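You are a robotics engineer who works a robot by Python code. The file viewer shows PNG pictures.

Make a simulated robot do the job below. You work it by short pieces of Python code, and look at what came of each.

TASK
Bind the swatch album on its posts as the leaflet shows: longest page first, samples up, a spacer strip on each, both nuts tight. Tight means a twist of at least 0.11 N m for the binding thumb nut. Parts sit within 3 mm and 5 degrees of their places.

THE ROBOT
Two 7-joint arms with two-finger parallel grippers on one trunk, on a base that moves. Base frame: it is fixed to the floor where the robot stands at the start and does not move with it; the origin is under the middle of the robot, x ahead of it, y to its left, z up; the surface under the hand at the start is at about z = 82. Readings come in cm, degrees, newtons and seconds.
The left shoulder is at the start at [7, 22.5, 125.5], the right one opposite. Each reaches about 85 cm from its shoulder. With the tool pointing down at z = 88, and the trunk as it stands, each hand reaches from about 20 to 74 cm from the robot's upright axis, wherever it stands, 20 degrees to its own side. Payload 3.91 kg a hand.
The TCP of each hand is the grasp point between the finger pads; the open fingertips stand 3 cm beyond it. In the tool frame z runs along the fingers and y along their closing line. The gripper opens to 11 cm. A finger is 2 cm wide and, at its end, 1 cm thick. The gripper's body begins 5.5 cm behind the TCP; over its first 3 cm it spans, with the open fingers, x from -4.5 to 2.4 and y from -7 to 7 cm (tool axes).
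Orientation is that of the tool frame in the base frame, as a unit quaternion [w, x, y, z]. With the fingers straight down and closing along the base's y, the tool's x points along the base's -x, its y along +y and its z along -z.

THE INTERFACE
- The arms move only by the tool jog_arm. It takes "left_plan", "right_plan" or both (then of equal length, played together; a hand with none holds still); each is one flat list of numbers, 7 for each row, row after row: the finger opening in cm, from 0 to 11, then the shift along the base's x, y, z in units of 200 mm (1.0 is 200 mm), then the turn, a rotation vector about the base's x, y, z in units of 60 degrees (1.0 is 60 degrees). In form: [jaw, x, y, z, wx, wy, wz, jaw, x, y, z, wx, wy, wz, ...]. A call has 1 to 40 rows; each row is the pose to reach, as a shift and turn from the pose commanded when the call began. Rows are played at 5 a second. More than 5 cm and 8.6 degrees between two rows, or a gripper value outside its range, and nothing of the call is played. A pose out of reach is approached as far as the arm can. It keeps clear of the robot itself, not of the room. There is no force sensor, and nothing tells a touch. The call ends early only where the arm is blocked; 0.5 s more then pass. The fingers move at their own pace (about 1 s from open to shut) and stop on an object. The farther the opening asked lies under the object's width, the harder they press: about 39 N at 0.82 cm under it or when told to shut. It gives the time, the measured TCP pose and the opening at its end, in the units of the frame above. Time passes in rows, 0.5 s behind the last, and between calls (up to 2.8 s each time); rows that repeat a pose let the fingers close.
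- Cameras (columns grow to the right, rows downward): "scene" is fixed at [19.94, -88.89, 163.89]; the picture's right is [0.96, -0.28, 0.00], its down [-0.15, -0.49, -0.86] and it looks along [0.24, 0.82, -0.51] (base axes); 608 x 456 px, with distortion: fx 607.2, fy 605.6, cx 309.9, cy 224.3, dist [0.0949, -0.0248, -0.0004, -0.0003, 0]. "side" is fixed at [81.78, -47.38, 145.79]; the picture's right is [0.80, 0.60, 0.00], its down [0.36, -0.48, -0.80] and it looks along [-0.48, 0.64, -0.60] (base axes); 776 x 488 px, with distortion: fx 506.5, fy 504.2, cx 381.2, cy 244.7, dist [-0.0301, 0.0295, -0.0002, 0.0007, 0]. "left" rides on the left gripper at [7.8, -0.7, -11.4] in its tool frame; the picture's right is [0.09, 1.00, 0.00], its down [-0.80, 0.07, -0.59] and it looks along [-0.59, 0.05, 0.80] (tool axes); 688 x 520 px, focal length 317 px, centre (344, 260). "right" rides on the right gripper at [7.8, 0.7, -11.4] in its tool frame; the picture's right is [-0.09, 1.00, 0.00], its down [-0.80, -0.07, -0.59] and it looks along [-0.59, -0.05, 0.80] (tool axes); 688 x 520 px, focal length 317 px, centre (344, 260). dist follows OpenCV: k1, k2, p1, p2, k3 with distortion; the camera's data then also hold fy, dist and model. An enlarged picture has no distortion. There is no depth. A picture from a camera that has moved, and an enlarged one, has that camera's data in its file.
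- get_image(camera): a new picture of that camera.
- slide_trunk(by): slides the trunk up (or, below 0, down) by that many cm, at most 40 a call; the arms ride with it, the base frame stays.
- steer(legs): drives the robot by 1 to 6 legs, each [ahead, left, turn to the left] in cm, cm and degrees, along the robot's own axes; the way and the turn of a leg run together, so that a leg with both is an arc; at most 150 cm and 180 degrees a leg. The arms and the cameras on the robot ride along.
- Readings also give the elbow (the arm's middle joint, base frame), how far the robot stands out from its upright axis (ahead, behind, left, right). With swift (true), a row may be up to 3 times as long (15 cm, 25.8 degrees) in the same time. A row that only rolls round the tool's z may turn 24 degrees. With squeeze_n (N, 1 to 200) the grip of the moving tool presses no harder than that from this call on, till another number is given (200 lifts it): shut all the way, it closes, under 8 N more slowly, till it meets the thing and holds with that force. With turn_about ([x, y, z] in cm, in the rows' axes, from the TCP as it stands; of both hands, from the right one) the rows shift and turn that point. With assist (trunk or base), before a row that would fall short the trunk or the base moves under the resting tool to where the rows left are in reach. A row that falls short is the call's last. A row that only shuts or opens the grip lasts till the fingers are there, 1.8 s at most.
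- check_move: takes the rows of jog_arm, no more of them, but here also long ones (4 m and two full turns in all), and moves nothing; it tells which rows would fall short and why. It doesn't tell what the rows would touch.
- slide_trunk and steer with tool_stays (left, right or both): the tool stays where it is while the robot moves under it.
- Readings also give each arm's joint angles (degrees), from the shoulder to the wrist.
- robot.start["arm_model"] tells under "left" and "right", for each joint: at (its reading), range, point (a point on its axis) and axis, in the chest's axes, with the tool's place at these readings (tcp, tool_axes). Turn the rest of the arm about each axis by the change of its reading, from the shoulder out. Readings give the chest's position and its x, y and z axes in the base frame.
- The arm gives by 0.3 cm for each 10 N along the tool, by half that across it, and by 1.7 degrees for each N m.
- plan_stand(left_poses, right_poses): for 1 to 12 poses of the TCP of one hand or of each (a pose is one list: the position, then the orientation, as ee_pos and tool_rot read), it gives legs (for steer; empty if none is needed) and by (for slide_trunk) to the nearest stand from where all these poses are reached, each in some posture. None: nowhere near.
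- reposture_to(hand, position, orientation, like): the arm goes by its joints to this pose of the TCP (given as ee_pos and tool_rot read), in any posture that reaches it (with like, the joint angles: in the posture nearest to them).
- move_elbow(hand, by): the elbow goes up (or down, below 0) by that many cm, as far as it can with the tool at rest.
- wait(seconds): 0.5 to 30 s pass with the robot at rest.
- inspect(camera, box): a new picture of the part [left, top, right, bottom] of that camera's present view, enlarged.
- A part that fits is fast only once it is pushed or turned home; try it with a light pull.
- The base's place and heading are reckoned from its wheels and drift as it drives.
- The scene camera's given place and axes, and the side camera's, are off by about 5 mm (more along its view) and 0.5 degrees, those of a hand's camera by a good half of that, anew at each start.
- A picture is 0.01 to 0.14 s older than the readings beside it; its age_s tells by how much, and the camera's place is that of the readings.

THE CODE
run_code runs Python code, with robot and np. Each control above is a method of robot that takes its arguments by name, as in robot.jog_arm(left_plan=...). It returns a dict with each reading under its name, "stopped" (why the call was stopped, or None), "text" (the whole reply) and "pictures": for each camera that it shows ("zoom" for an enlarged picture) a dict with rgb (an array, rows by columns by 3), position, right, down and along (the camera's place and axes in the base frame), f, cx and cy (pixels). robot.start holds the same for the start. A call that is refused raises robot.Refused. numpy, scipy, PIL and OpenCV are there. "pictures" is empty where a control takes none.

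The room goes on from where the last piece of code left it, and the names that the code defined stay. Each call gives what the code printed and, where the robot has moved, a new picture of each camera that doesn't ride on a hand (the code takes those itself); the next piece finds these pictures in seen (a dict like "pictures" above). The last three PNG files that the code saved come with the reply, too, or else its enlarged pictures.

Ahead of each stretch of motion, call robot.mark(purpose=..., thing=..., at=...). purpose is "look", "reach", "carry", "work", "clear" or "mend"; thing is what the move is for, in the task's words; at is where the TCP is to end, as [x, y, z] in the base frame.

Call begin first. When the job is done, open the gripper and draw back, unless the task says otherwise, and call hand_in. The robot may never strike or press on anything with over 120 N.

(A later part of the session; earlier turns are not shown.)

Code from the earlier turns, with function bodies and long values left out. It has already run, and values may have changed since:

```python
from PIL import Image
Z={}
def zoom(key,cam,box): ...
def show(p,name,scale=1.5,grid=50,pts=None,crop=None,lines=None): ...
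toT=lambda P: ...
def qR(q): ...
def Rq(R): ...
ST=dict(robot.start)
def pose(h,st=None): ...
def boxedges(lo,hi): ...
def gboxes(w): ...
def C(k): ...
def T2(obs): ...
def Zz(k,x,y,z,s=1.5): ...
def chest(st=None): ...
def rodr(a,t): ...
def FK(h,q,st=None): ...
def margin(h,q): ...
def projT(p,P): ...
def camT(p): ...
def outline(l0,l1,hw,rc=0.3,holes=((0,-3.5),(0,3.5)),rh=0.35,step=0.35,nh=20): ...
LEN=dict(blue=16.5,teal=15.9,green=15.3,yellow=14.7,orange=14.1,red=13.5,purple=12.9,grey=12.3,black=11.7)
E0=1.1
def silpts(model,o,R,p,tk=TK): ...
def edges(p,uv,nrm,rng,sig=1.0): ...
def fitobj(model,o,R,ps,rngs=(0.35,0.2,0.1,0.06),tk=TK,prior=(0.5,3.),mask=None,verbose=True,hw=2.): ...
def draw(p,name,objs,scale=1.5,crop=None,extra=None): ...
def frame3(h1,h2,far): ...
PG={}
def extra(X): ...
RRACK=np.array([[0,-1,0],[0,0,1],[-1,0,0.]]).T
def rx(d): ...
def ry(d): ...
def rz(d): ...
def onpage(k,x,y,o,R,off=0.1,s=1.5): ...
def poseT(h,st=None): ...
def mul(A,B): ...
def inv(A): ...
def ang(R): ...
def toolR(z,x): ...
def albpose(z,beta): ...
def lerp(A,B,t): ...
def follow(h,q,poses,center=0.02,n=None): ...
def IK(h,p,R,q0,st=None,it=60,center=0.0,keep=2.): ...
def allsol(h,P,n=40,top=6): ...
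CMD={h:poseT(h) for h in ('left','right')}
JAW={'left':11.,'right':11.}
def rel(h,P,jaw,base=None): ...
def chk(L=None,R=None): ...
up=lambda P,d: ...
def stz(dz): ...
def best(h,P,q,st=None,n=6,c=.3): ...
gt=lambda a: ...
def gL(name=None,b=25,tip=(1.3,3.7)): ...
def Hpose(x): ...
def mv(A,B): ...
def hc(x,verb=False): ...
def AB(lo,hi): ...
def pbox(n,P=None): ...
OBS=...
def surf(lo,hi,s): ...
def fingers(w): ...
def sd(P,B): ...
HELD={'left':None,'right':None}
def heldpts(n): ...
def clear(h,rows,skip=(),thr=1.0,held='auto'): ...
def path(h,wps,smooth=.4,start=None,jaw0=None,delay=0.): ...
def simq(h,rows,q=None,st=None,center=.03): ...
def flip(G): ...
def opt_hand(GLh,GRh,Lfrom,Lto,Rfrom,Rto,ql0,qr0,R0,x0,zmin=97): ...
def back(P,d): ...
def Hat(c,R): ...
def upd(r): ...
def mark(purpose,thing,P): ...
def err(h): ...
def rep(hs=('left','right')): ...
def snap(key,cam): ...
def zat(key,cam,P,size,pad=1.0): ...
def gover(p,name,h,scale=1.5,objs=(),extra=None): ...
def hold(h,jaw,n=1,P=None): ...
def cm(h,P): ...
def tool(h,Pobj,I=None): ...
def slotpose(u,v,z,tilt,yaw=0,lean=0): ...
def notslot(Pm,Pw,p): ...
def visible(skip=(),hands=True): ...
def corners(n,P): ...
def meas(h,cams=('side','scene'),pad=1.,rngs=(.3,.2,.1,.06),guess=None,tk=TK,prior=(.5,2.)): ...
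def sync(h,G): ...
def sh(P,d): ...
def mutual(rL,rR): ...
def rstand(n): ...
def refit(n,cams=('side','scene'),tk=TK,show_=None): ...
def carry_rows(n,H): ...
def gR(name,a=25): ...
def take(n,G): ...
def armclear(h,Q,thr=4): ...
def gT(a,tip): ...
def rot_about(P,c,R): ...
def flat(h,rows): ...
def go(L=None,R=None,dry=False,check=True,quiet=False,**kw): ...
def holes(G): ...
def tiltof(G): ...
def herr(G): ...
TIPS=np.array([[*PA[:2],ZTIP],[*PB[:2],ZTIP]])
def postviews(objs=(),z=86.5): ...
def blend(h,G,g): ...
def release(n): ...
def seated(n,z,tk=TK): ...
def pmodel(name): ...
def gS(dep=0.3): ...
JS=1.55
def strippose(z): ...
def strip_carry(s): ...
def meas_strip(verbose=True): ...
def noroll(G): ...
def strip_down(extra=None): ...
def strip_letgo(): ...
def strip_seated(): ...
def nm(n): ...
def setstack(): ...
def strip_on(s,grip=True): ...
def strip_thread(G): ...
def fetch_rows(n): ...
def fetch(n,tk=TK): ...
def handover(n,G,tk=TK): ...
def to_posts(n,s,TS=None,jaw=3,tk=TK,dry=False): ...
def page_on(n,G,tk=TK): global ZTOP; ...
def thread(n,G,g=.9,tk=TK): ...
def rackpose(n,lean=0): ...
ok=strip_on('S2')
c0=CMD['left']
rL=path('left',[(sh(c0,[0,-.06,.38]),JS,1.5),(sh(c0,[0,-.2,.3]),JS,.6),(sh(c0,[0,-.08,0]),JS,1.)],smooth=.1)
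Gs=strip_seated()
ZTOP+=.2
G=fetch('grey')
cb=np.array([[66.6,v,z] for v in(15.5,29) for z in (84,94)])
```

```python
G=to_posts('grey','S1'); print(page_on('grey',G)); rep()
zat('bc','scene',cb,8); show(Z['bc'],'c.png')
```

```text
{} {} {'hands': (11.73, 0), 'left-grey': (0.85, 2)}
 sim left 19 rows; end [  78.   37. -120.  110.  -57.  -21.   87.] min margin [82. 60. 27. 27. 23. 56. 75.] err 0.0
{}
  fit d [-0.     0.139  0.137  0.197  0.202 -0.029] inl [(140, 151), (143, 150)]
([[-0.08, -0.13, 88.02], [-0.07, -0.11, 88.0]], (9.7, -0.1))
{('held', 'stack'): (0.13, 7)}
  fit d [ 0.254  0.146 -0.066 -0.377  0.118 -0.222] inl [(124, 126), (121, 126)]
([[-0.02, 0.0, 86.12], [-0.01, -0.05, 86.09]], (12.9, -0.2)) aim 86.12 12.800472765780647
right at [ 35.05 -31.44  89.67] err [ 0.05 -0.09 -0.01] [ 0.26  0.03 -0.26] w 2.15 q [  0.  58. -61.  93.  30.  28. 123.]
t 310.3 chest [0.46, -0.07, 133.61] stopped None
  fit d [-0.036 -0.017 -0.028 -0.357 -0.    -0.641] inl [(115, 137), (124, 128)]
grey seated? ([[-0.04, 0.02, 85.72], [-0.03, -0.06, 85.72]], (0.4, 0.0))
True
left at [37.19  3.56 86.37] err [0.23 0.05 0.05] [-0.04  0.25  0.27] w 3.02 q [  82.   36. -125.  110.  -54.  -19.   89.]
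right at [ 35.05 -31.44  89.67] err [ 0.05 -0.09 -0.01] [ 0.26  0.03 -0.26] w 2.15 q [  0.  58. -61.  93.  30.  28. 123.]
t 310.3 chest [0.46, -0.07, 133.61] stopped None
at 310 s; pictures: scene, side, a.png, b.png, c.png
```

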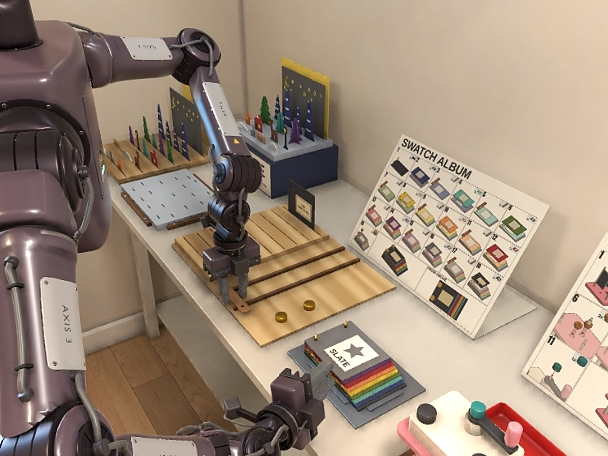

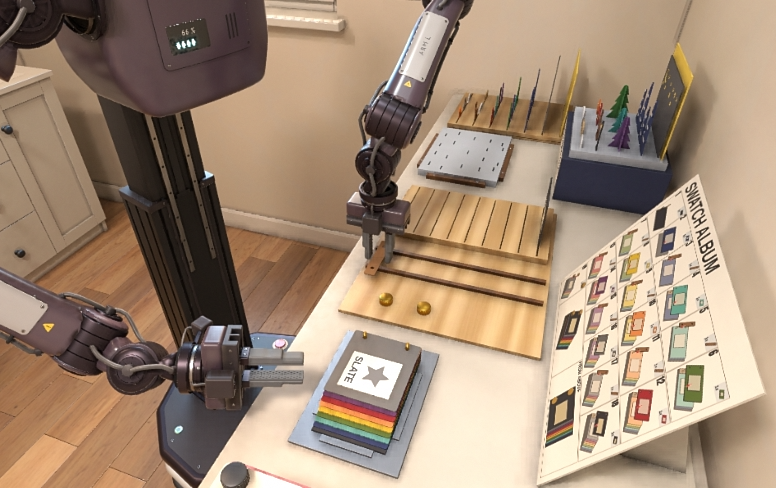

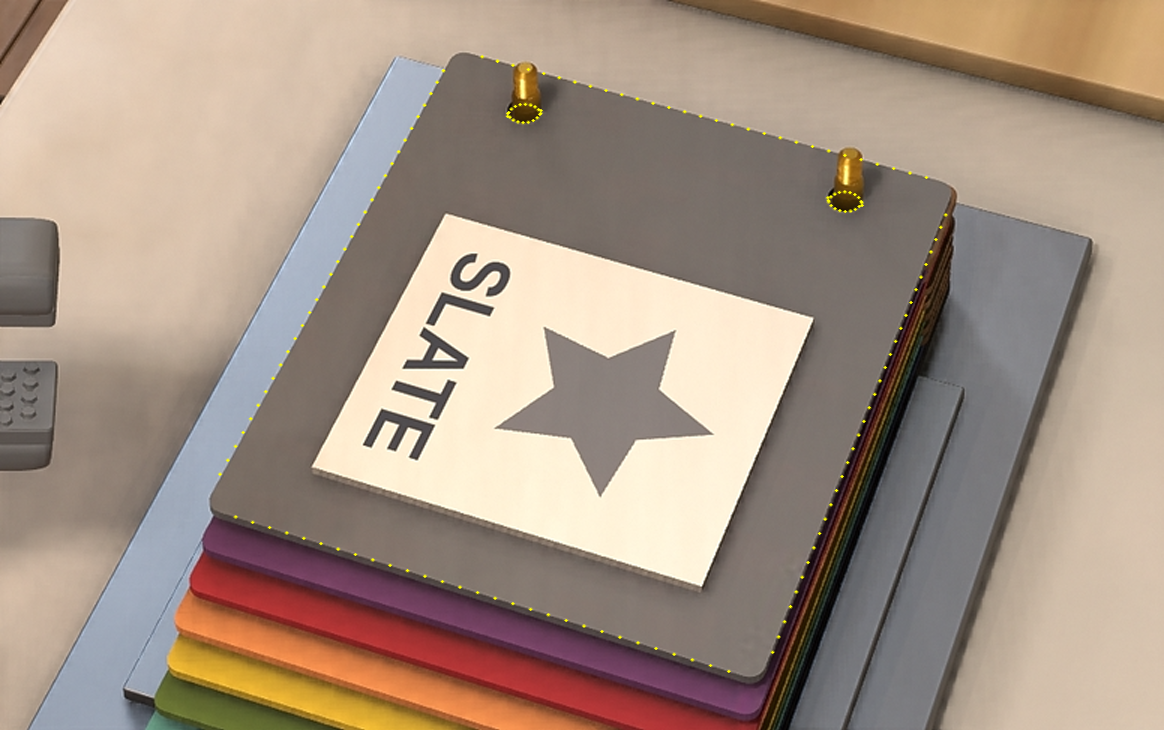

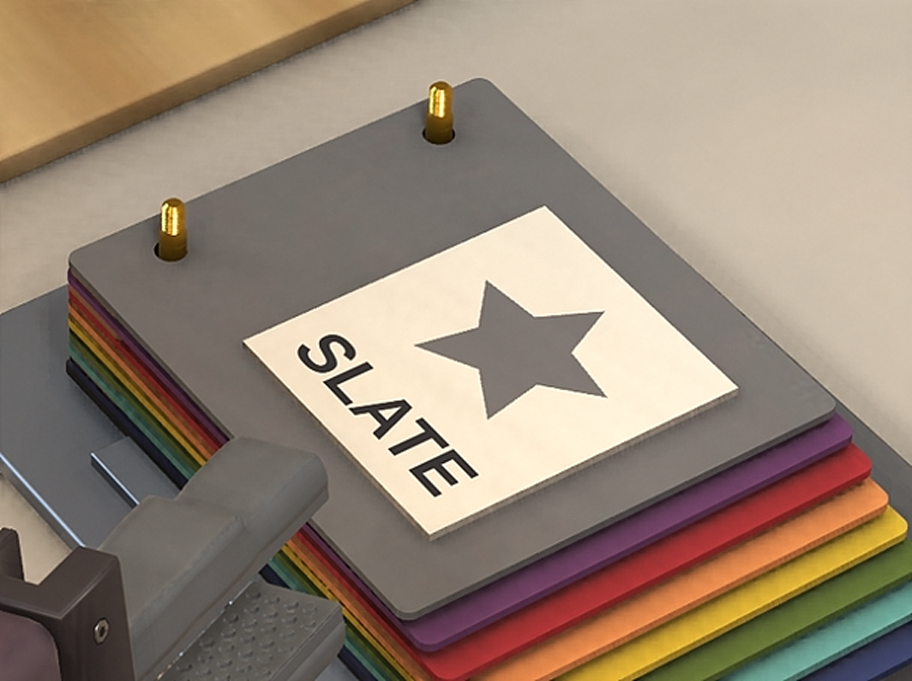

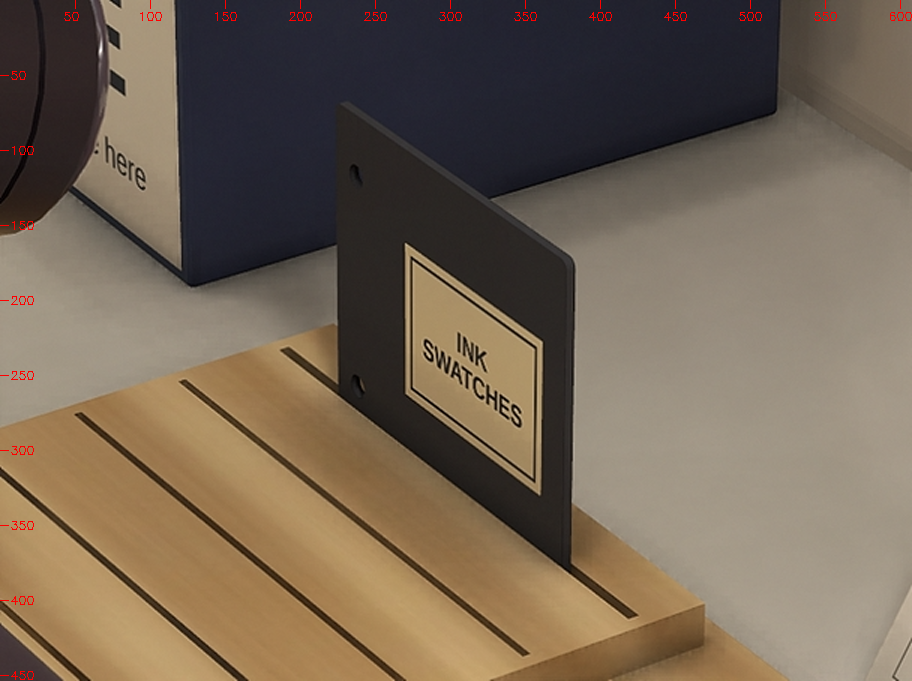

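```python
for Lk in (11.7,11.9,12.1):
    LEN['black']=Lk; R=RRACK; P0=(np.array([66.58,22.33+Lk/2-E0,88.54]),R); print(Lk,end='')
    Gk=fitobj(pmodel('black'),*P0,[C('bs'),C('bc')],mask=notslot,rngs=(.2,.1,.06),prior=(.3,.5),tk=.3); print(corners('black',Gk).round(2).tolist())
ZTOP=85.84; setstack()
mark('reach','spacer strip',CMD['left']); go(L=hold('left',JS),quiet=True); assert 1.9<ST['left_width']<2.3
rL=strip_carry('S1'); print(clear('left',rL[3:],thr=1.,skip=['postA','postB']),mutual(rL,hold('right',JAW['right'])))
mark('carry','spacer strip',rL[-1][0]); go(L=rL,quiet=True)
G,ps=meas_strip(); print(herr(G)); assert np.abs(holes(G)[:,:2]-TIPS[:,:2]).max()<.5
blend('left',noroll(G),.85)
rL=path('left',[(tool('left',strippose(87.45)),JS,1.5,5),(tool('left',strippose(86.25)),JS,1.6,5)],smooth=.2)
mark('carry','spacer strip',rL[-1][0]); go(L=rL)
G,ps=meas_strip(); print(herr(G)); postviews([])
```

```text
11.7  fit d [-0.048  0.006  0.006  0.174  0.106  0.26 ] inl [(61, 108), (97, 116)]
[[66.52, 28.2, 83.05], [66.54, 28.17, 94.05], [66.57, 16.5, 83.01], [66.59, 16.47, 94.01]]
11.9  fit d [ 0.051  0.088 -0.047  0.014 -0.114 -0.262] inl [(62, 116), (105, 119)]
[[66.65, 28.37, 82.99], [66.62, 28.37, 93.99], [66.59, 16.47, 82.99], [66.57, 16.47, 93.99]]
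12.1  fit d [-0.006 -0.114 -0.005  0.107  0.042 -0.025] inl [(79, 112), (78, 91)]
[[66.57, 28.28, 83.04], [66.58, 28.26, 94.04], [66.56, 16.18, 83.01], [66.57, 16.16, 94.01]]
{} {'hands': (8.94, 17), 'right-S1': (9.72, 17)}
  fit d [-0.125  0.134 -0.05  -0.36   0.164 -0.142] inl [(93, 97), (86, 90)]
([[-0.13, 0.14, 87.71], [-0.12, 0.13, 87.69]], (0.4, -0.2))
left at [ 46.29 -19.1   89.02] err [ 0.   -0.04  0.13] [ 0.11  0.12 -0.28] w 2.11 q [  86.   -7. -126.   62.  -56.   12.    1.]
t 317.8 chest [0.54, -0.19, 133.59] stopped None
  fit d [-0.052  0.057 -0.054 -0.949  0.082 -0.221] inl [(65, 65), (70, 72)]
([[-0.06, 0.07, 86.2], [-0.05, 0.04, 86.19]], (0.9, -0.1))
at 318 s; pictures: scene, side, a.png, b.png
```

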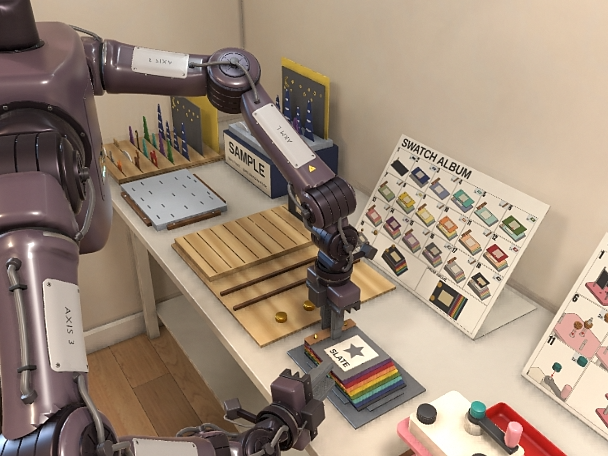

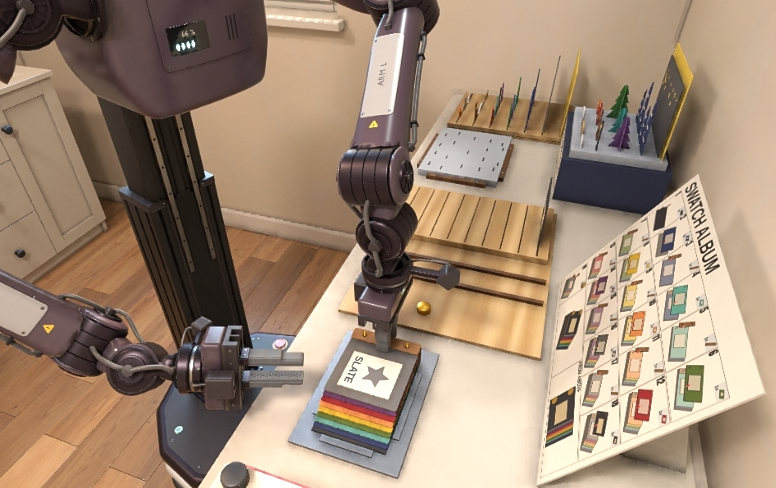

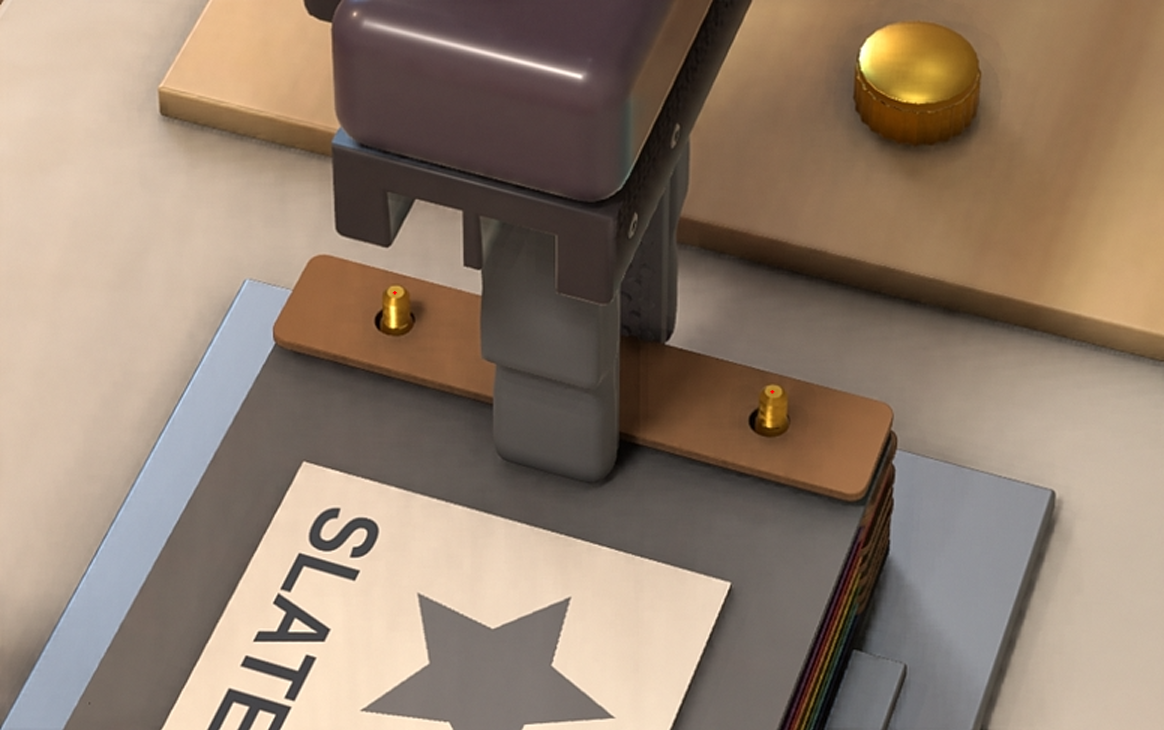

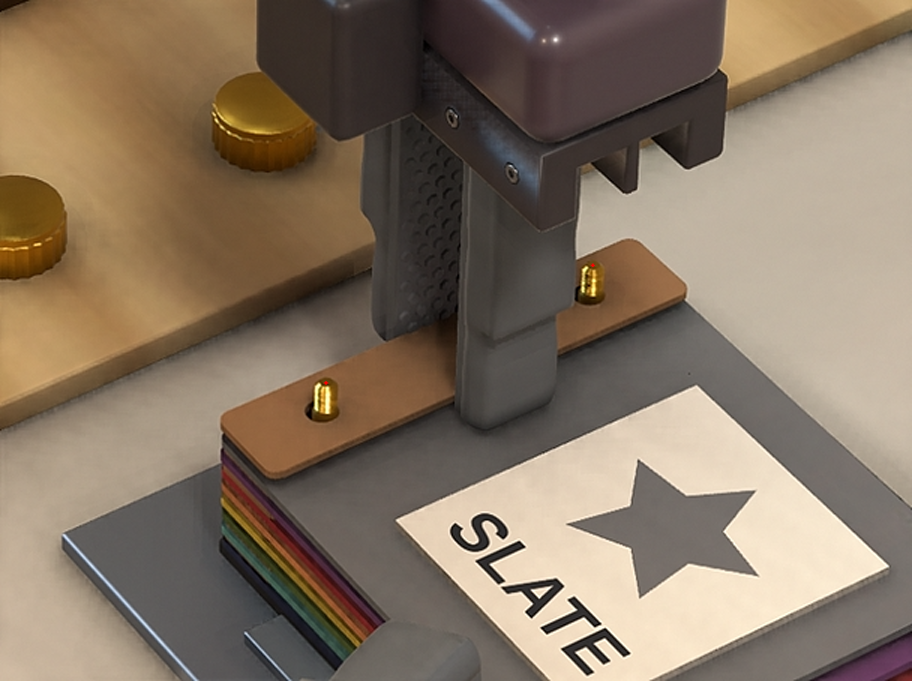

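```python
strip_letgo(); Gs=strip_seated(); ZTOP+=.2; setstack()
print('purple tree',T2([('g3',986,461,2),('SD',627,113,1)]),'foam corner',T2([('g3',897,617,2),('SD',570,152,1)]))
zoom('f1','side',[550,40,710,200]); show(Z['f1'],'a.png')
LEN['black']=11.75; PG['black']=(np.array([66.58,28.25-E0,88.54]),RRACK); OBS['black']=pbox('black')
PB_,rL=fetch_rows('black'); print(clear('left',rL,thr=3)); Q=simq('left',rL); print(armclear('left',Q,6),toT(FK('left',Q[-1])[2][3:6]))
```

```text
left at [ 46.22 -19.12  94.42] err [-0.07 -0.06  0.03] [0.23 0.1  0.31] w 2.98 q [  93.   -4. -121.   69.  -61.   13.    4.]
t 319.6 chest [0.52, -0.18, 133.59] stopped None
  fit d [-0.035  0.062 -0.034 -0.035  0.162  0.104] inl [(93, 99), (102, 104)]
strip seated? ([[-0.04, 0.06, 85.92], [-0.03, 0.07, 85.9]], (0.0, -0.2))
purple tree (array([ 79.27 ,  44.303, 103.035]), array([0.35, 0.35])) foam corner (array([69.657, 40.777, 94.355]), array([0.07, 0.07]))
{('fing', 'black'): (0.59, 19), ('body', 'figs'): (-0.75, 19), ('body', 'sample'): (2.24, 19)}
 sim left 20 rows; end [  75.   51. -113.   34.  -50.   62.   17.] min margin [ 78.  21.  26.  32.  23.  53. 155.] err 0.0
{'figs': (0.1, 19)} [[ 38.889  34.025 127.76 ]
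 [ 64.588  37.5   115.779]
 [ 66.471  40.092 108.993]]
at 320 s; pictures: scene, side, c.png, a.png
```

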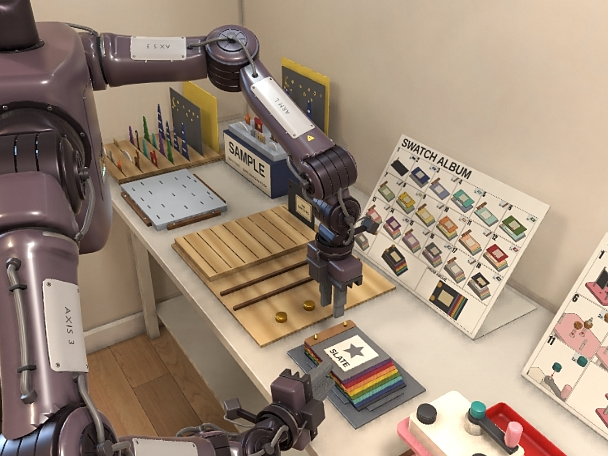

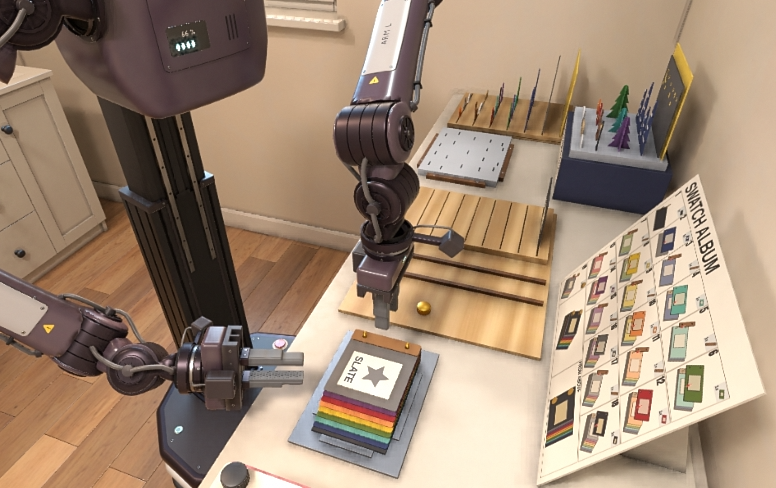

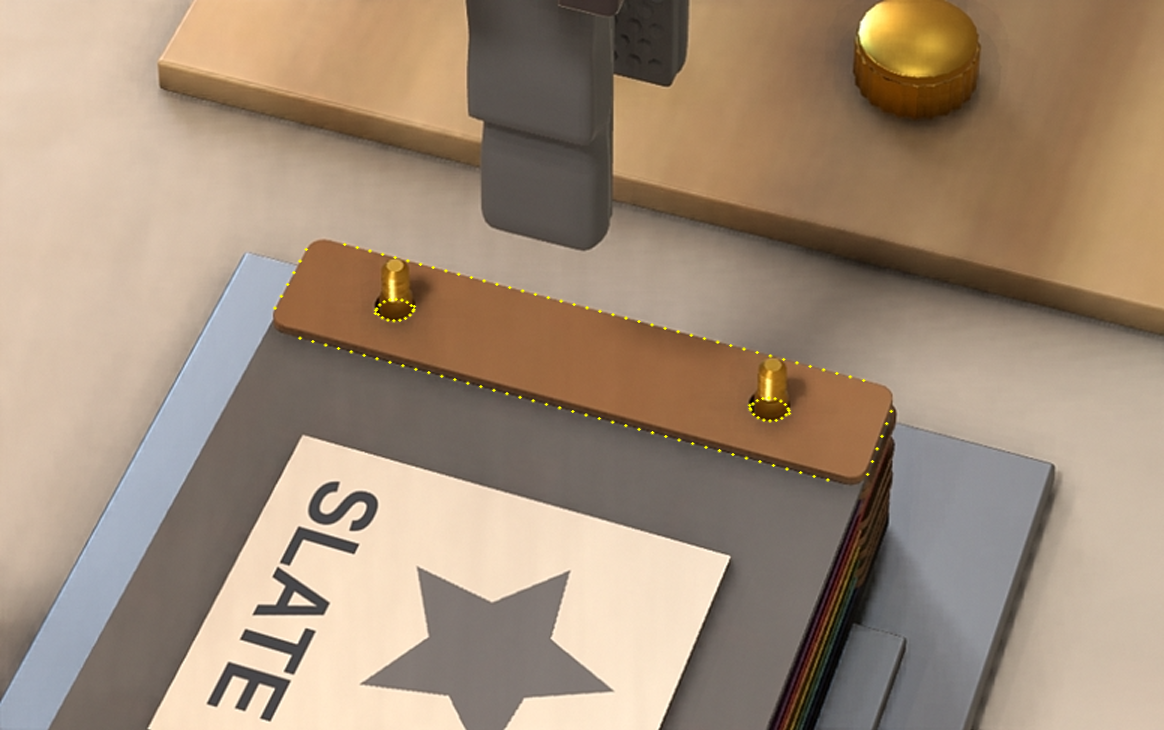

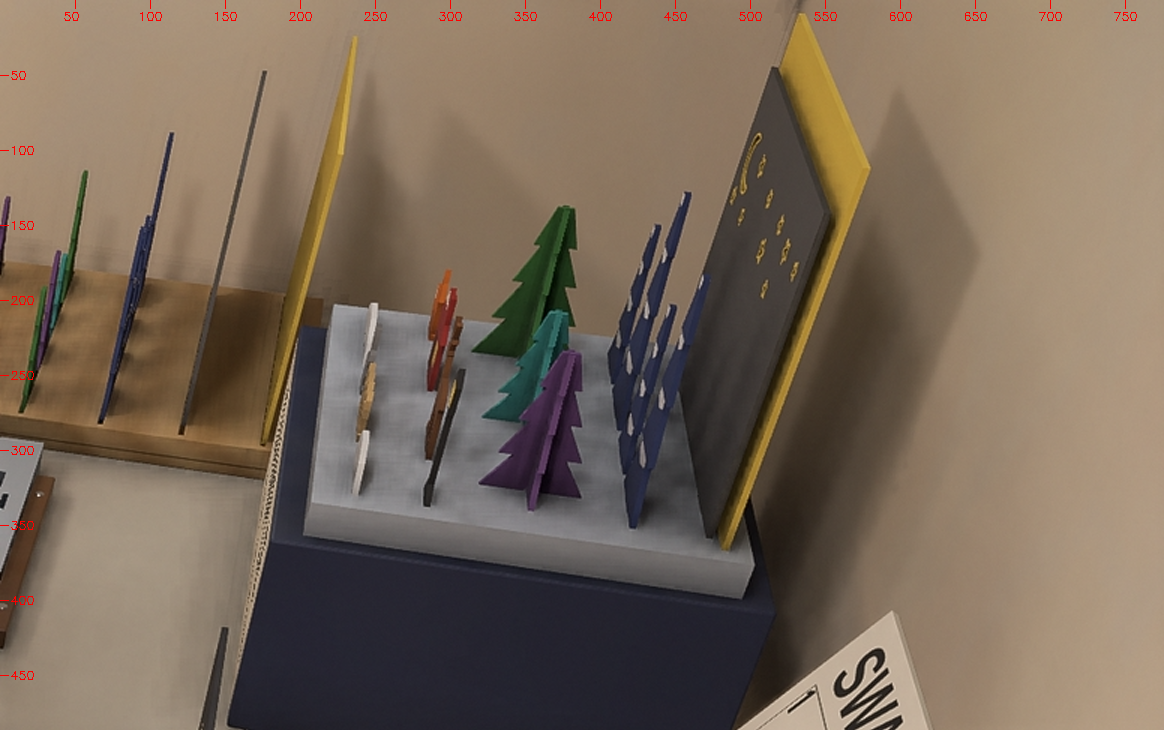

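```python
OBS['figs']=AB((74.6,42,95),(92,64,105)); OBS['foam2']=AB((69.4,40.4,93),(89,64,95.5)); OBS['row1']=AB((71.3,42,95),(72.8,63,98.8))
GL=gL(b=32,tip=(1.3,3.6))
PB_,rL=fetch_rows('black'); c=clear('left',rL,thr=3.5); print(c); Q=simq('left',rL); a=armclear('left',Q,6); print(a)
assert min(v[0] for k,v in c.items() if k[1]!='black')>2.2 and all(v[0]>2.5 for v in a.values())
G=fetch('black',tk=.3)
ps=[C('mside'),C('mscene')]
for Lk in (11.6,11.7,11.8,11.9):
    LEN['black']=Lk; print(Lk,end=''); fitobj(pmodel('black'),*G,ps,mask=visible(['black']),rngs=(.15,.1,.06),tk=.3)
```

```text
{('fing', 'black'): (0.59, 19), ('body', 'row1'): (2.72, 18), ('body', 'foam2'): (3.16, 19)}
 sim left 20 rows; end [  79.   53. -112.   42.  -54.   49.   17.] min margin [ 77.  21.  26.  40.  23.  66. 153.] err 0.0
{}
{('fing', 'black'): (0.59, 19)}
 sim left 20 rows; end [  79.   53. -112.   42.  -54.   49.   17.] min margin [ 77.  21.  26.  40.  23.  66. 153.] err 0.0
{}
w 0.2 (array([-0.012,  0.026,  0.126]), array([-0.046,  0.159, -0.155]))
{} {'hands': (17.21, 15), 'right-black': (4.89, 15)}
 sim left 16 rows; end [ 61.  54. -81.  90. -50.  54.  81.] min margin [83. 77. 31. 42. 25. 61. 91.] err 0.0
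  fit d [ 0.054 -0.236  0.196  0.245  0.111 -0.356] inl [(109, 116), (102, 127)]
[-0.115 -0.526  0.138] [ 0.112  0.098 -0.242]
11.6  fit d [-0.001  0.003 -0.007  0.156  0.047 -0.063] inl [(108, 116), (73, 106)]
11.7  fit d [ 0.    -0.001 -0.001  0.056  0.014 -0.02 ] inl [(109, 116), (71, 127)]
11.8  fit d [-0.001  0.022 -0.016 -0.102 -0.014 -0.027] inl [(111, 118), (101, 129)]
11.9  fit d [-0.011  0.048 -0.035 -0.242 -0.056  0.003] inl [(113, 118), (71, 131)]
at 330 s; pictures: scene, side, a.png, b.png
```

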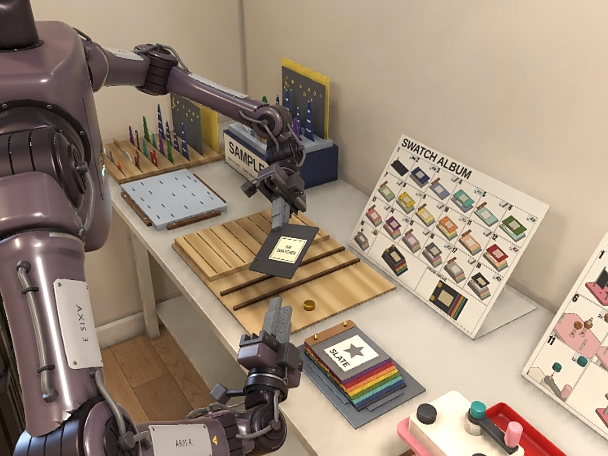

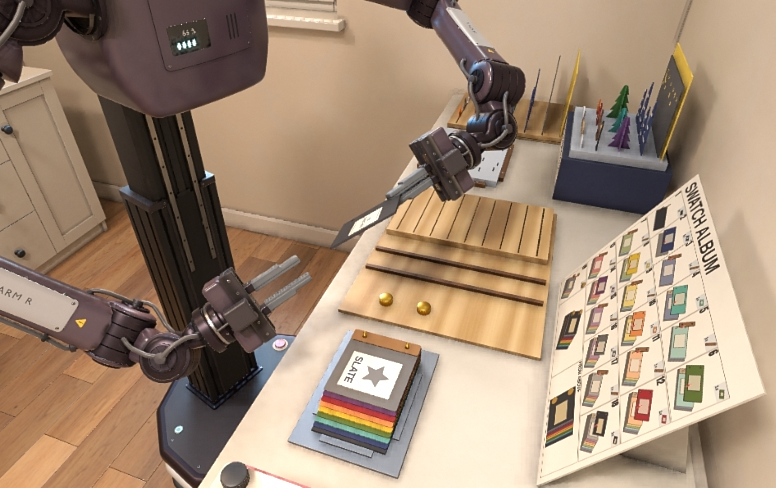

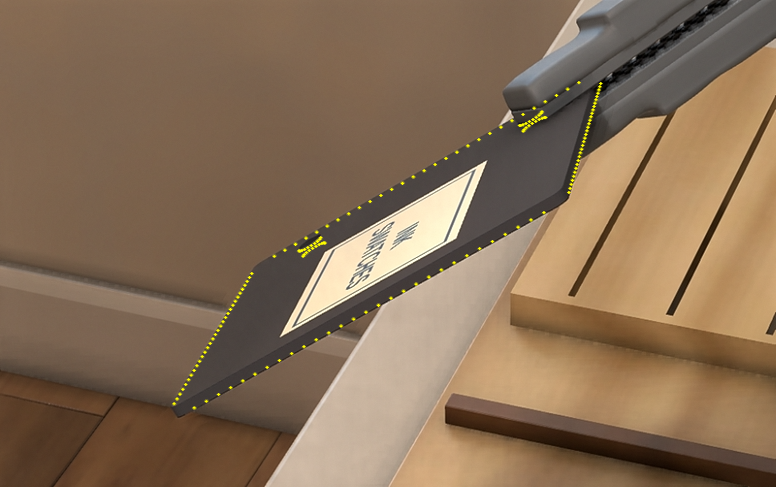

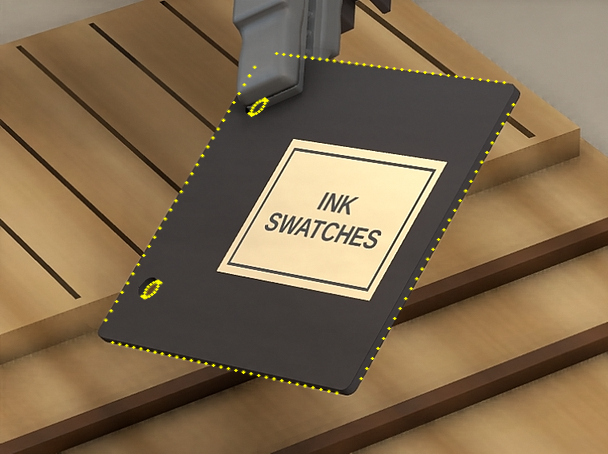

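```python
import inspect as _i
LEN['black']=11.8
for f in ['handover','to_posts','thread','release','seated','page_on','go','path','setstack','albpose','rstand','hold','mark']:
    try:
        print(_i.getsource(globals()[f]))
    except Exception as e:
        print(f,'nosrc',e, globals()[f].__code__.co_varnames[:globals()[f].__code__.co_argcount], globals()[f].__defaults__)
print(HELD,JAW,CMD,G,ZTOP)
print(OBS)
```

```text
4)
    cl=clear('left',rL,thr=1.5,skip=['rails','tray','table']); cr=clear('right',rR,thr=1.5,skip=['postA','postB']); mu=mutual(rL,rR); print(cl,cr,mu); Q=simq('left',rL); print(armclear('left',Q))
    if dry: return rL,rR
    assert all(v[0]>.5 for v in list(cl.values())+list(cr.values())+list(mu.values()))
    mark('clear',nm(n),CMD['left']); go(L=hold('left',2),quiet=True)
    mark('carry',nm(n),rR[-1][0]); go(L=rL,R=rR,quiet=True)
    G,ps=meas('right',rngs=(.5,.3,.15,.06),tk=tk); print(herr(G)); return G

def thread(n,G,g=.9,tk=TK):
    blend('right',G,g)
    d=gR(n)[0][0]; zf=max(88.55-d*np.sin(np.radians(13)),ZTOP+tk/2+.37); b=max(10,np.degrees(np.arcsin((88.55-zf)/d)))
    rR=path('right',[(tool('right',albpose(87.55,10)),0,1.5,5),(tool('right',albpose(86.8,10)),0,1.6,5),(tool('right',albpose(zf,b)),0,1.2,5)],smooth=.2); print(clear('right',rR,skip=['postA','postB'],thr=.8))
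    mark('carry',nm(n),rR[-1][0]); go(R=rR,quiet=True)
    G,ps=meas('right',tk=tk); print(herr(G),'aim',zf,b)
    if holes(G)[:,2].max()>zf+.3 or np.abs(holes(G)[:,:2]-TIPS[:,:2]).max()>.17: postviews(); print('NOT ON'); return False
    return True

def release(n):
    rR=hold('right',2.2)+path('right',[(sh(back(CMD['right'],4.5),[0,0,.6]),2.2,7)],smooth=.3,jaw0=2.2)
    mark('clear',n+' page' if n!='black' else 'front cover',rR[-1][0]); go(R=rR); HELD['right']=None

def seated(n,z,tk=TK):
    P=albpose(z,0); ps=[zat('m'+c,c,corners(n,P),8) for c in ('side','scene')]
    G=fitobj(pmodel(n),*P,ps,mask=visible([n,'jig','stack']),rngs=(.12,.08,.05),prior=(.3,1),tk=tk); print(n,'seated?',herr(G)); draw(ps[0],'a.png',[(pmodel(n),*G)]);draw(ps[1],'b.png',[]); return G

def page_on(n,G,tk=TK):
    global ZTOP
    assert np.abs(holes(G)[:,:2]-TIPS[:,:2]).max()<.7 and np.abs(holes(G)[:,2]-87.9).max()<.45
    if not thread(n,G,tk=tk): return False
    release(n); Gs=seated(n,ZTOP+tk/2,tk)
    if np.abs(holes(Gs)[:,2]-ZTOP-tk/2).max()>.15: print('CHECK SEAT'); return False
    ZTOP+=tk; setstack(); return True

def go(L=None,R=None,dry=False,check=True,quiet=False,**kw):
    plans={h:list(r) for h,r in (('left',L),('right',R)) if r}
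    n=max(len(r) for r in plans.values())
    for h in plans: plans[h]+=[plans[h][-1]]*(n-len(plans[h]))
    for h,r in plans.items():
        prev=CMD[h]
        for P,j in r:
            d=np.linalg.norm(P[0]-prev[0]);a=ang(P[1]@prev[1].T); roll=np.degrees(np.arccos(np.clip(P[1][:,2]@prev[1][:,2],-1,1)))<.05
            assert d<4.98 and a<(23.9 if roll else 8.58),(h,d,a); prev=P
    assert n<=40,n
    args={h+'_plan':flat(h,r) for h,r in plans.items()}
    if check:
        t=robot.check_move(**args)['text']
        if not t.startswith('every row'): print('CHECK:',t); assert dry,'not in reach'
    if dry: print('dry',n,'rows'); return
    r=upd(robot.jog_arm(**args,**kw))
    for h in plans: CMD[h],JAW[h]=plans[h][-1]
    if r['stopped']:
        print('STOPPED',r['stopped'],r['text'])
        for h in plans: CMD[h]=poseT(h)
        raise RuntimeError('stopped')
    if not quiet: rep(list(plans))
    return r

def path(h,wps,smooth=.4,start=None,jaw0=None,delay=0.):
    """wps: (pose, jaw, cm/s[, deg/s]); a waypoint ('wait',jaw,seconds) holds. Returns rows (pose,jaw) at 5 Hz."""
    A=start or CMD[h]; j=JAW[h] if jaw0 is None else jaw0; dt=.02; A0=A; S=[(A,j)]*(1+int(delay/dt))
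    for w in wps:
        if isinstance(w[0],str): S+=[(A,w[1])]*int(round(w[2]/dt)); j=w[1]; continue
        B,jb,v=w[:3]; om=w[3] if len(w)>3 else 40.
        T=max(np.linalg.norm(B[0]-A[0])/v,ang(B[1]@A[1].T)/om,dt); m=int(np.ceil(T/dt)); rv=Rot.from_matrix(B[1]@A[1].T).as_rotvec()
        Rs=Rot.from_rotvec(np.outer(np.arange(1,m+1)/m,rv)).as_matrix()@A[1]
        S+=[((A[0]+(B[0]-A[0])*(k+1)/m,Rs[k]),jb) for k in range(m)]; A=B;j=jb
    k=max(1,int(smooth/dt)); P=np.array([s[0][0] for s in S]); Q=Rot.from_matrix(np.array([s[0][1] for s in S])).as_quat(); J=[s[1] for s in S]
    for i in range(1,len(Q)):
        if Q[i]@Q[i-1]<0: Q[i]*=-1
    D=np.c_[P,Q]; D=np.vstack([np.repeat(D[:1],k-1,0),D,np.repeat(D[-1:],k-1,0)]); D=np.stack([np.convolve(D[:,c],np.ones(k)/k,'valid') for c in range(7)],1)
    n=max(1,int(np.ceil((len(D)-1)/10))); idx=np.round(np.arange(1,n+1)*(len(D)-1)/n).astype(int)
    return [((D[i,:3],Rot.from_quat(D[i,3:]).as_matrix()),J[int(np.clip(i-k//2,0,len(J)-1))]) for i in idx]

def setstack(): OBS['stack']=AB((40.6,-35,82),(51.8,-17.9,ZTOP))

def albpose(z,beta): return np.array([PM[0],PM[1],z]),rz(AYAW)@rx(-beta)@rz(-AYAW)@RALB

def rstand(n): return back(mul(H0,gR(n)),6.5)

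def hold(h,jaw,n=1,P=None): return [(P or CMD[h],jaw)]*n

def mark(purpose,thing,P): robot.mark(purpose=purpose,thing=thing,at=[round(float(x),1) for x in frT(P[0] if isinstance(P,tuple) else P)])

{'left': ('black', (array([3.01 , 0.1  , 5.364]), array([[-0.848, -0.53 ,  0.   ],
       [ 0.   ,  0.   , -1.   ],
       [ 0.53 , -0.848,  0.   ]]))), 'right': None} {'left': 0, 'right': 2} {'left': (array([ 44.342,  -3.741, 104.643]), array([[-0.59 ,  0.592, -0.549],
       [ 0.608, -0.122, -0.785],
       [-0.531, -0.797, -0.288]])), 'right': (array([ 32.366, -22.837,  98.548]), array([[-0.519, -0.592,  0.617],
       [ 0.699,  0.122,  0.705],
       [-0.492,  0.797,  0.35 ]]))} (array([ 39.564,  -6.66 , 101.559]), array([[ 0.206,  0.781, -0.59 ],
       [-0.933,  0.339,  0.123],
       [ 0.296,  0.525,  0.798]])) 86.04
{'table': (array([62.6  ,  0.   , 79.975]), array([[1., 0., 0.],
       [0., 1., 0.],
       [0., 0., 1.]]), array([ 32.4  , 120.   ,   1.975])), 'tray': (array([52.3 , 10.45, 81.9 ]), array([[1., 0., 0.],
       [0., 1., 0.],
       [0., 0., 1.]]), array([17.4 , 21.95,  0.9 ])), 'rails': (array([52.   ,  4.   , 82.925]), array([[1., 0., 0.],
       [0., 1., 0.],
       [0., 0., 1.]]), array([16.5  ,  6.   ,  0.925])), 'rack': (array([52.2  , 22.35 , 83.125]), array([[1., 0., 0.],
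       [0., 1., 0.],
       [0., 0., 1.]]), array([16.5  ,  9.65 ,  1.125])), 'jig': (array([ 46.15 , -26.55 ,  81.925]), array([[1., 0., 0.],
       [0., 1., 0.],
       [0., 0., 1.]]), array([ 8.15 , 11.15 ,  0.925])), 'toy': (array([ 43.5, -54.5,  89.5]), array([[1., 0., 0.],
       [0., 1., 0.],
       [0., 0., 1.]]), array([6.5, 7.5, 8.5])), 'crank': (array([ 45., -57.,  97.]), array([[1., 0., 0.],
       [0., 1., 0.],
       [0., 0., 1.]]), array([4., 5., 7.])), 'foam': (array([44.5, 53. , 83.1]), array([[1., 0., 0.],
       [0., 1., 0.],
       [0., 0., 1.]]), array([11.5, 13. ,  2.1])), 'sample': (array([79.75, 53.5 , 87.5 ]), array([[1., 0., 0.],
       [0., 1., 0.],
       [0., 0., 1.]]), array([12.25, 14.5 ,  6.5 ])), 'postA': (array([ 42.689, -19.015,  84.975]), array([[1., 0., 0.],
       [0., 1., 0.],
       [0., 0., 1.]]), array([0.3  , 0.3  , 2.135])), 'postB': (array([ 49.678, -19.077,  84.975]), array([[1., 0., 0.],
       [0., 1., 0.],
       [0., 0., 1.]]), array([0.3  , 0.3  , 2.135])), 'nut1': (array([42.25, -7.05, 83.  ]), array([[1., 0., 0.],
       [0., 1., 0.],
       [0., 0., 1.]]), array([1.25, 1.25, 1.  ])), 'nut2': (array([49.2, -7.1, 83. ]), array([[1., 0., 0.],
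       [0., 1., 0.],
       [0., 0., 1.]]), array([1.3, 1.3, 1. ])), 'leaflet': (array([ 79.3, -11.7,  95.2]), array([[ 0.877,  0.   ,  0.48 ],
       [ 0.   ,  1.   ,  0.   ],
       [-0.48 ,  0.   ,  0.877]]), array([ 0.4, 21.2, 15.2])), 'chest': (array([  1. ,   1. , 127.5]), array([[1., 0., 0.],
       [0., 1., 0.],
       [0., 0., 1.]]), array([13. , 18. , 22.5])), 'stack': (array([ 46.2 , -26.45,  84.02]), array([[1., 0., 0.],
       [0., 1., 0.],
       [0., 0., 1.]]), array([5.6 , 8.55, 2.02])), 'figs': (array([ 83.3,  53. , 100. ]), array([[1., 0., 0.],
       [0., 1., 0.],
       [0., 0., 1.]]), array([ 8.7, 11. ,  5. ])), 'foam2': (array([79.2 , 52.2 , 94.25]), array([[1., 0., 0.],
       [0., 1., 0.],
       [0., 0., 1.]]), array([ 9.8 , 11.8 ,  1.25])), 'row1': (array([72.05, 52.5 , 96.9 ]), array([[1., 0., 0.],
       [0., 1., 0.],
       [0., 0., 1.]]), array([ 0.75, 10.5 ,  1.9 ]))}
at 330 s; pictures: none, as the robot has not moved
```

```python
handover('black',G,tk=.3)
rep()
```

```text
right at [ 36.18 -18.86 101.  ] err [-0.04 -0.05  0.04] [-0.09  0.05 -0.05] w 0.17 q [ 13.  51. -70.  96.  28.  50. 105.]
t 332.0 chest [0.37, -0.03, 133.51] stopped None
  fit d [-0.038  0.029  0.014 -0.268  0.133 -0.232] inl [(94, 104), (92, 119)]
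shift [-0.038  0.029  0.014] 0.3784209127320408
left at [ 44.15  -4.01 104.59] err [-0.19 -0.27 -0.05] [-0.2   0.13 -0.  ] w 0.2 q [ 62.  54. -82.  91. -48.  54.  83.]
right at [ 36.18 -18.86 101.  ] err [-0.04 -0.05  0.04] [-0.09  0.05 -0.05] w 0.17 q [ 13.  51. -70.  96.  28.  50. 105.]
t 332.0 chest [0.37, -0.03, 133.51] stopped None
at 332 s; pictures: scene, side, c.png
```

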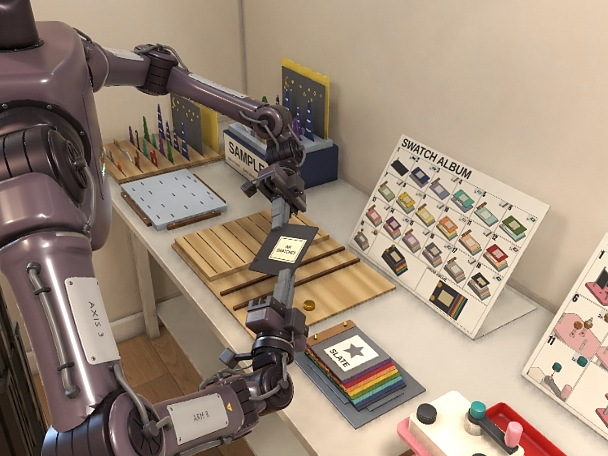

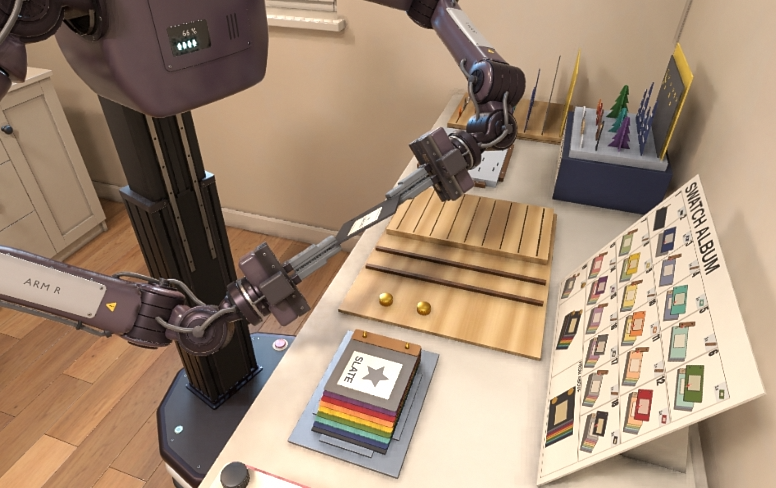

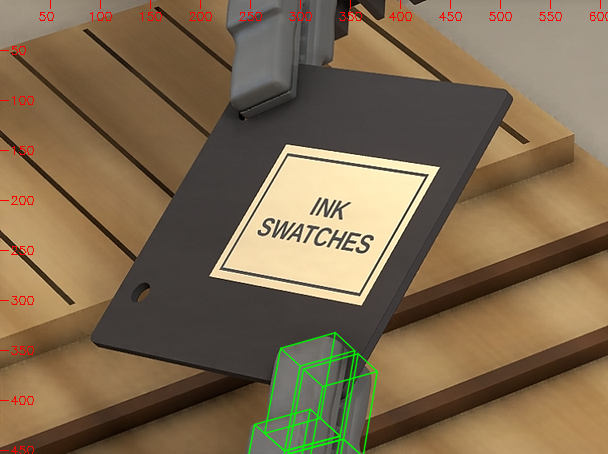

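```python
pa=zat('n_side','side',np.array([[42.22,-7.08,83.4],[49.19,-7.12,83.4]]),13)
pb=zat('n_scene','scene',np.array([[42.22,-7.08,83.4],[49.19,-7.12,83.4]]),13)
def circ(c,r,z,n=40):
    t=np.linspace(0,2*np.pi,n); return np.c_[c[0]+r*np.cos(t),c[1]+r*np.sin(t),np.full(n,z)]
show(pa,'a.png',1.5); show(pb,'b.png',1.5)
pl=zoom('leaf','scene',[405,255,505,330]); show(pl,'c.png',1.5)
```

```text
at 332 s; pictures: a.png, b.png, c.png
```

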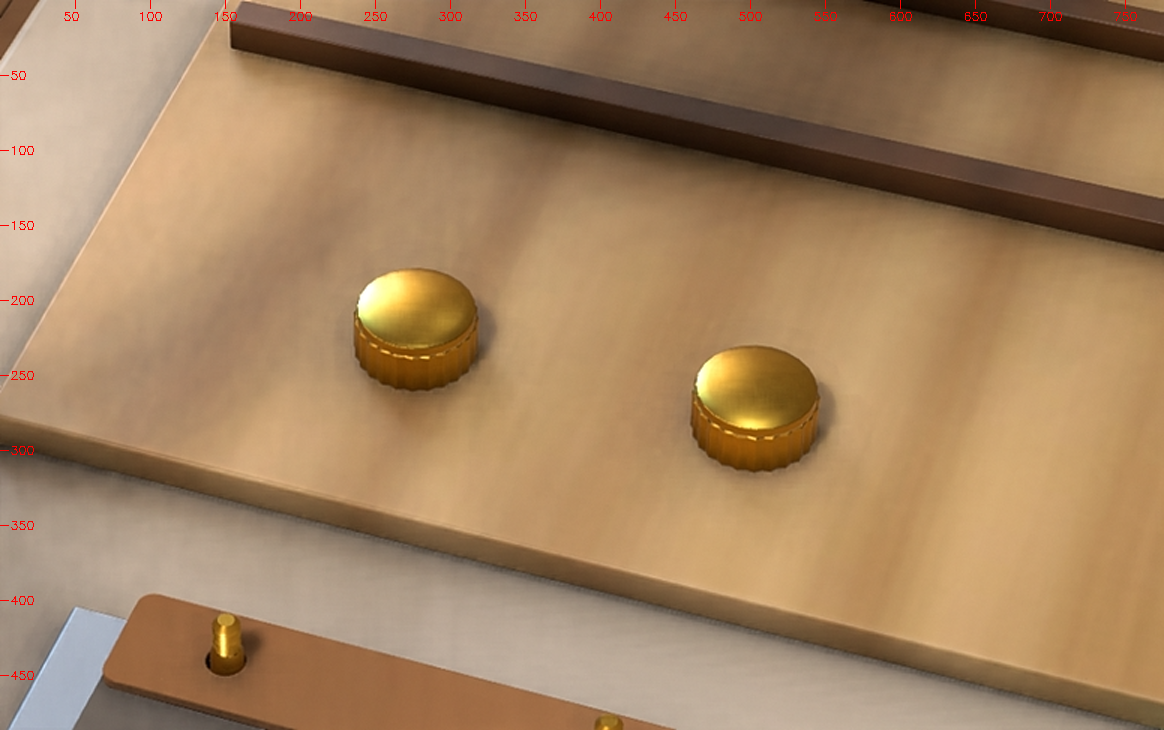

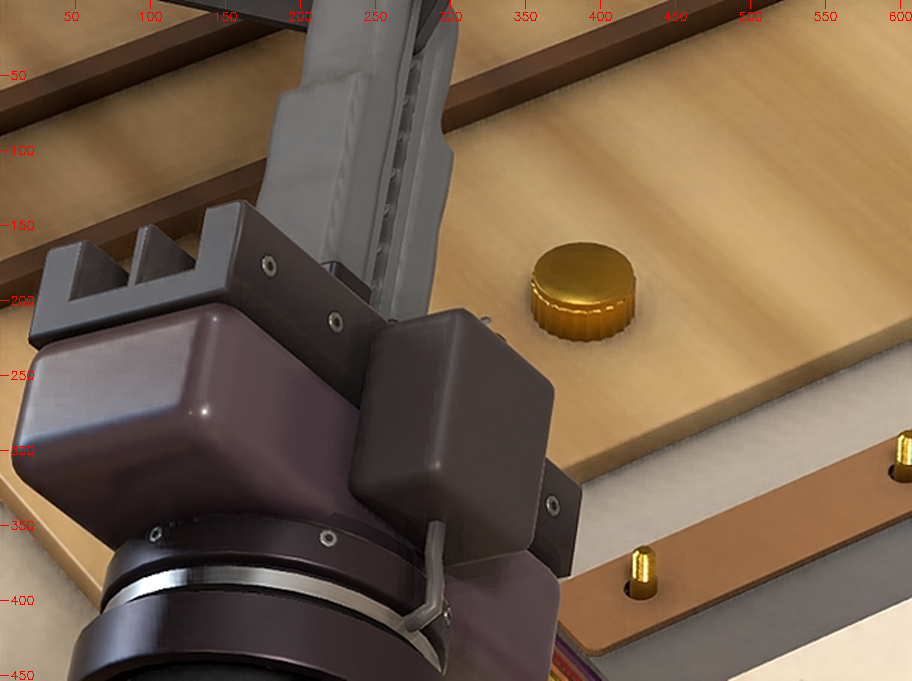

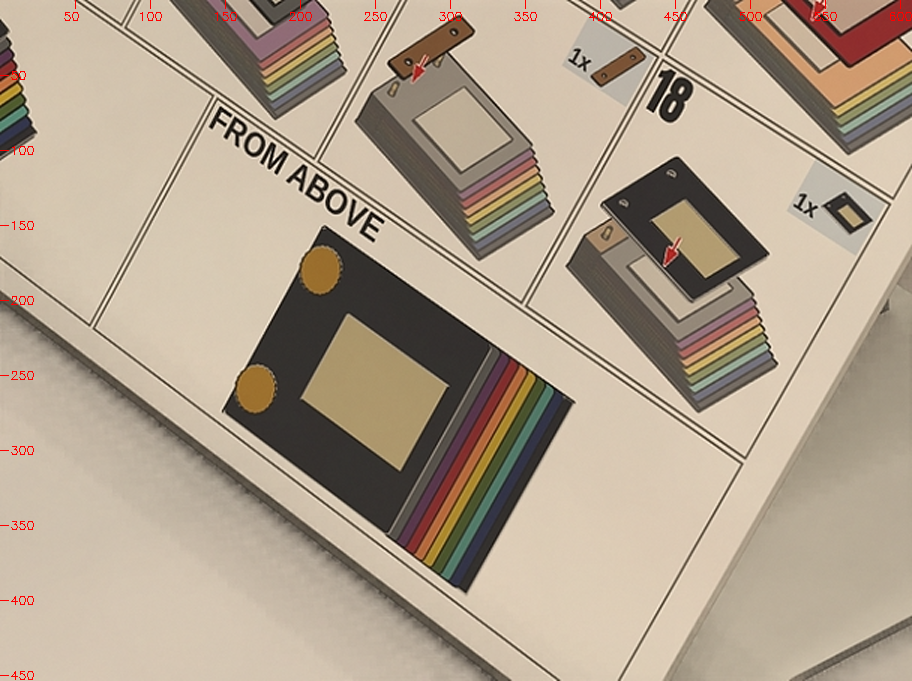

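```python
pl=zoom('leaf','scene',[345,215,446,291]); show(pl,'a.png',2)
pl=zoom('leaf2','side',[510,268,640,350]); show(pl,'b.png',1.5)
```

```text
at 332 s; pictures: a.png, b.png
```

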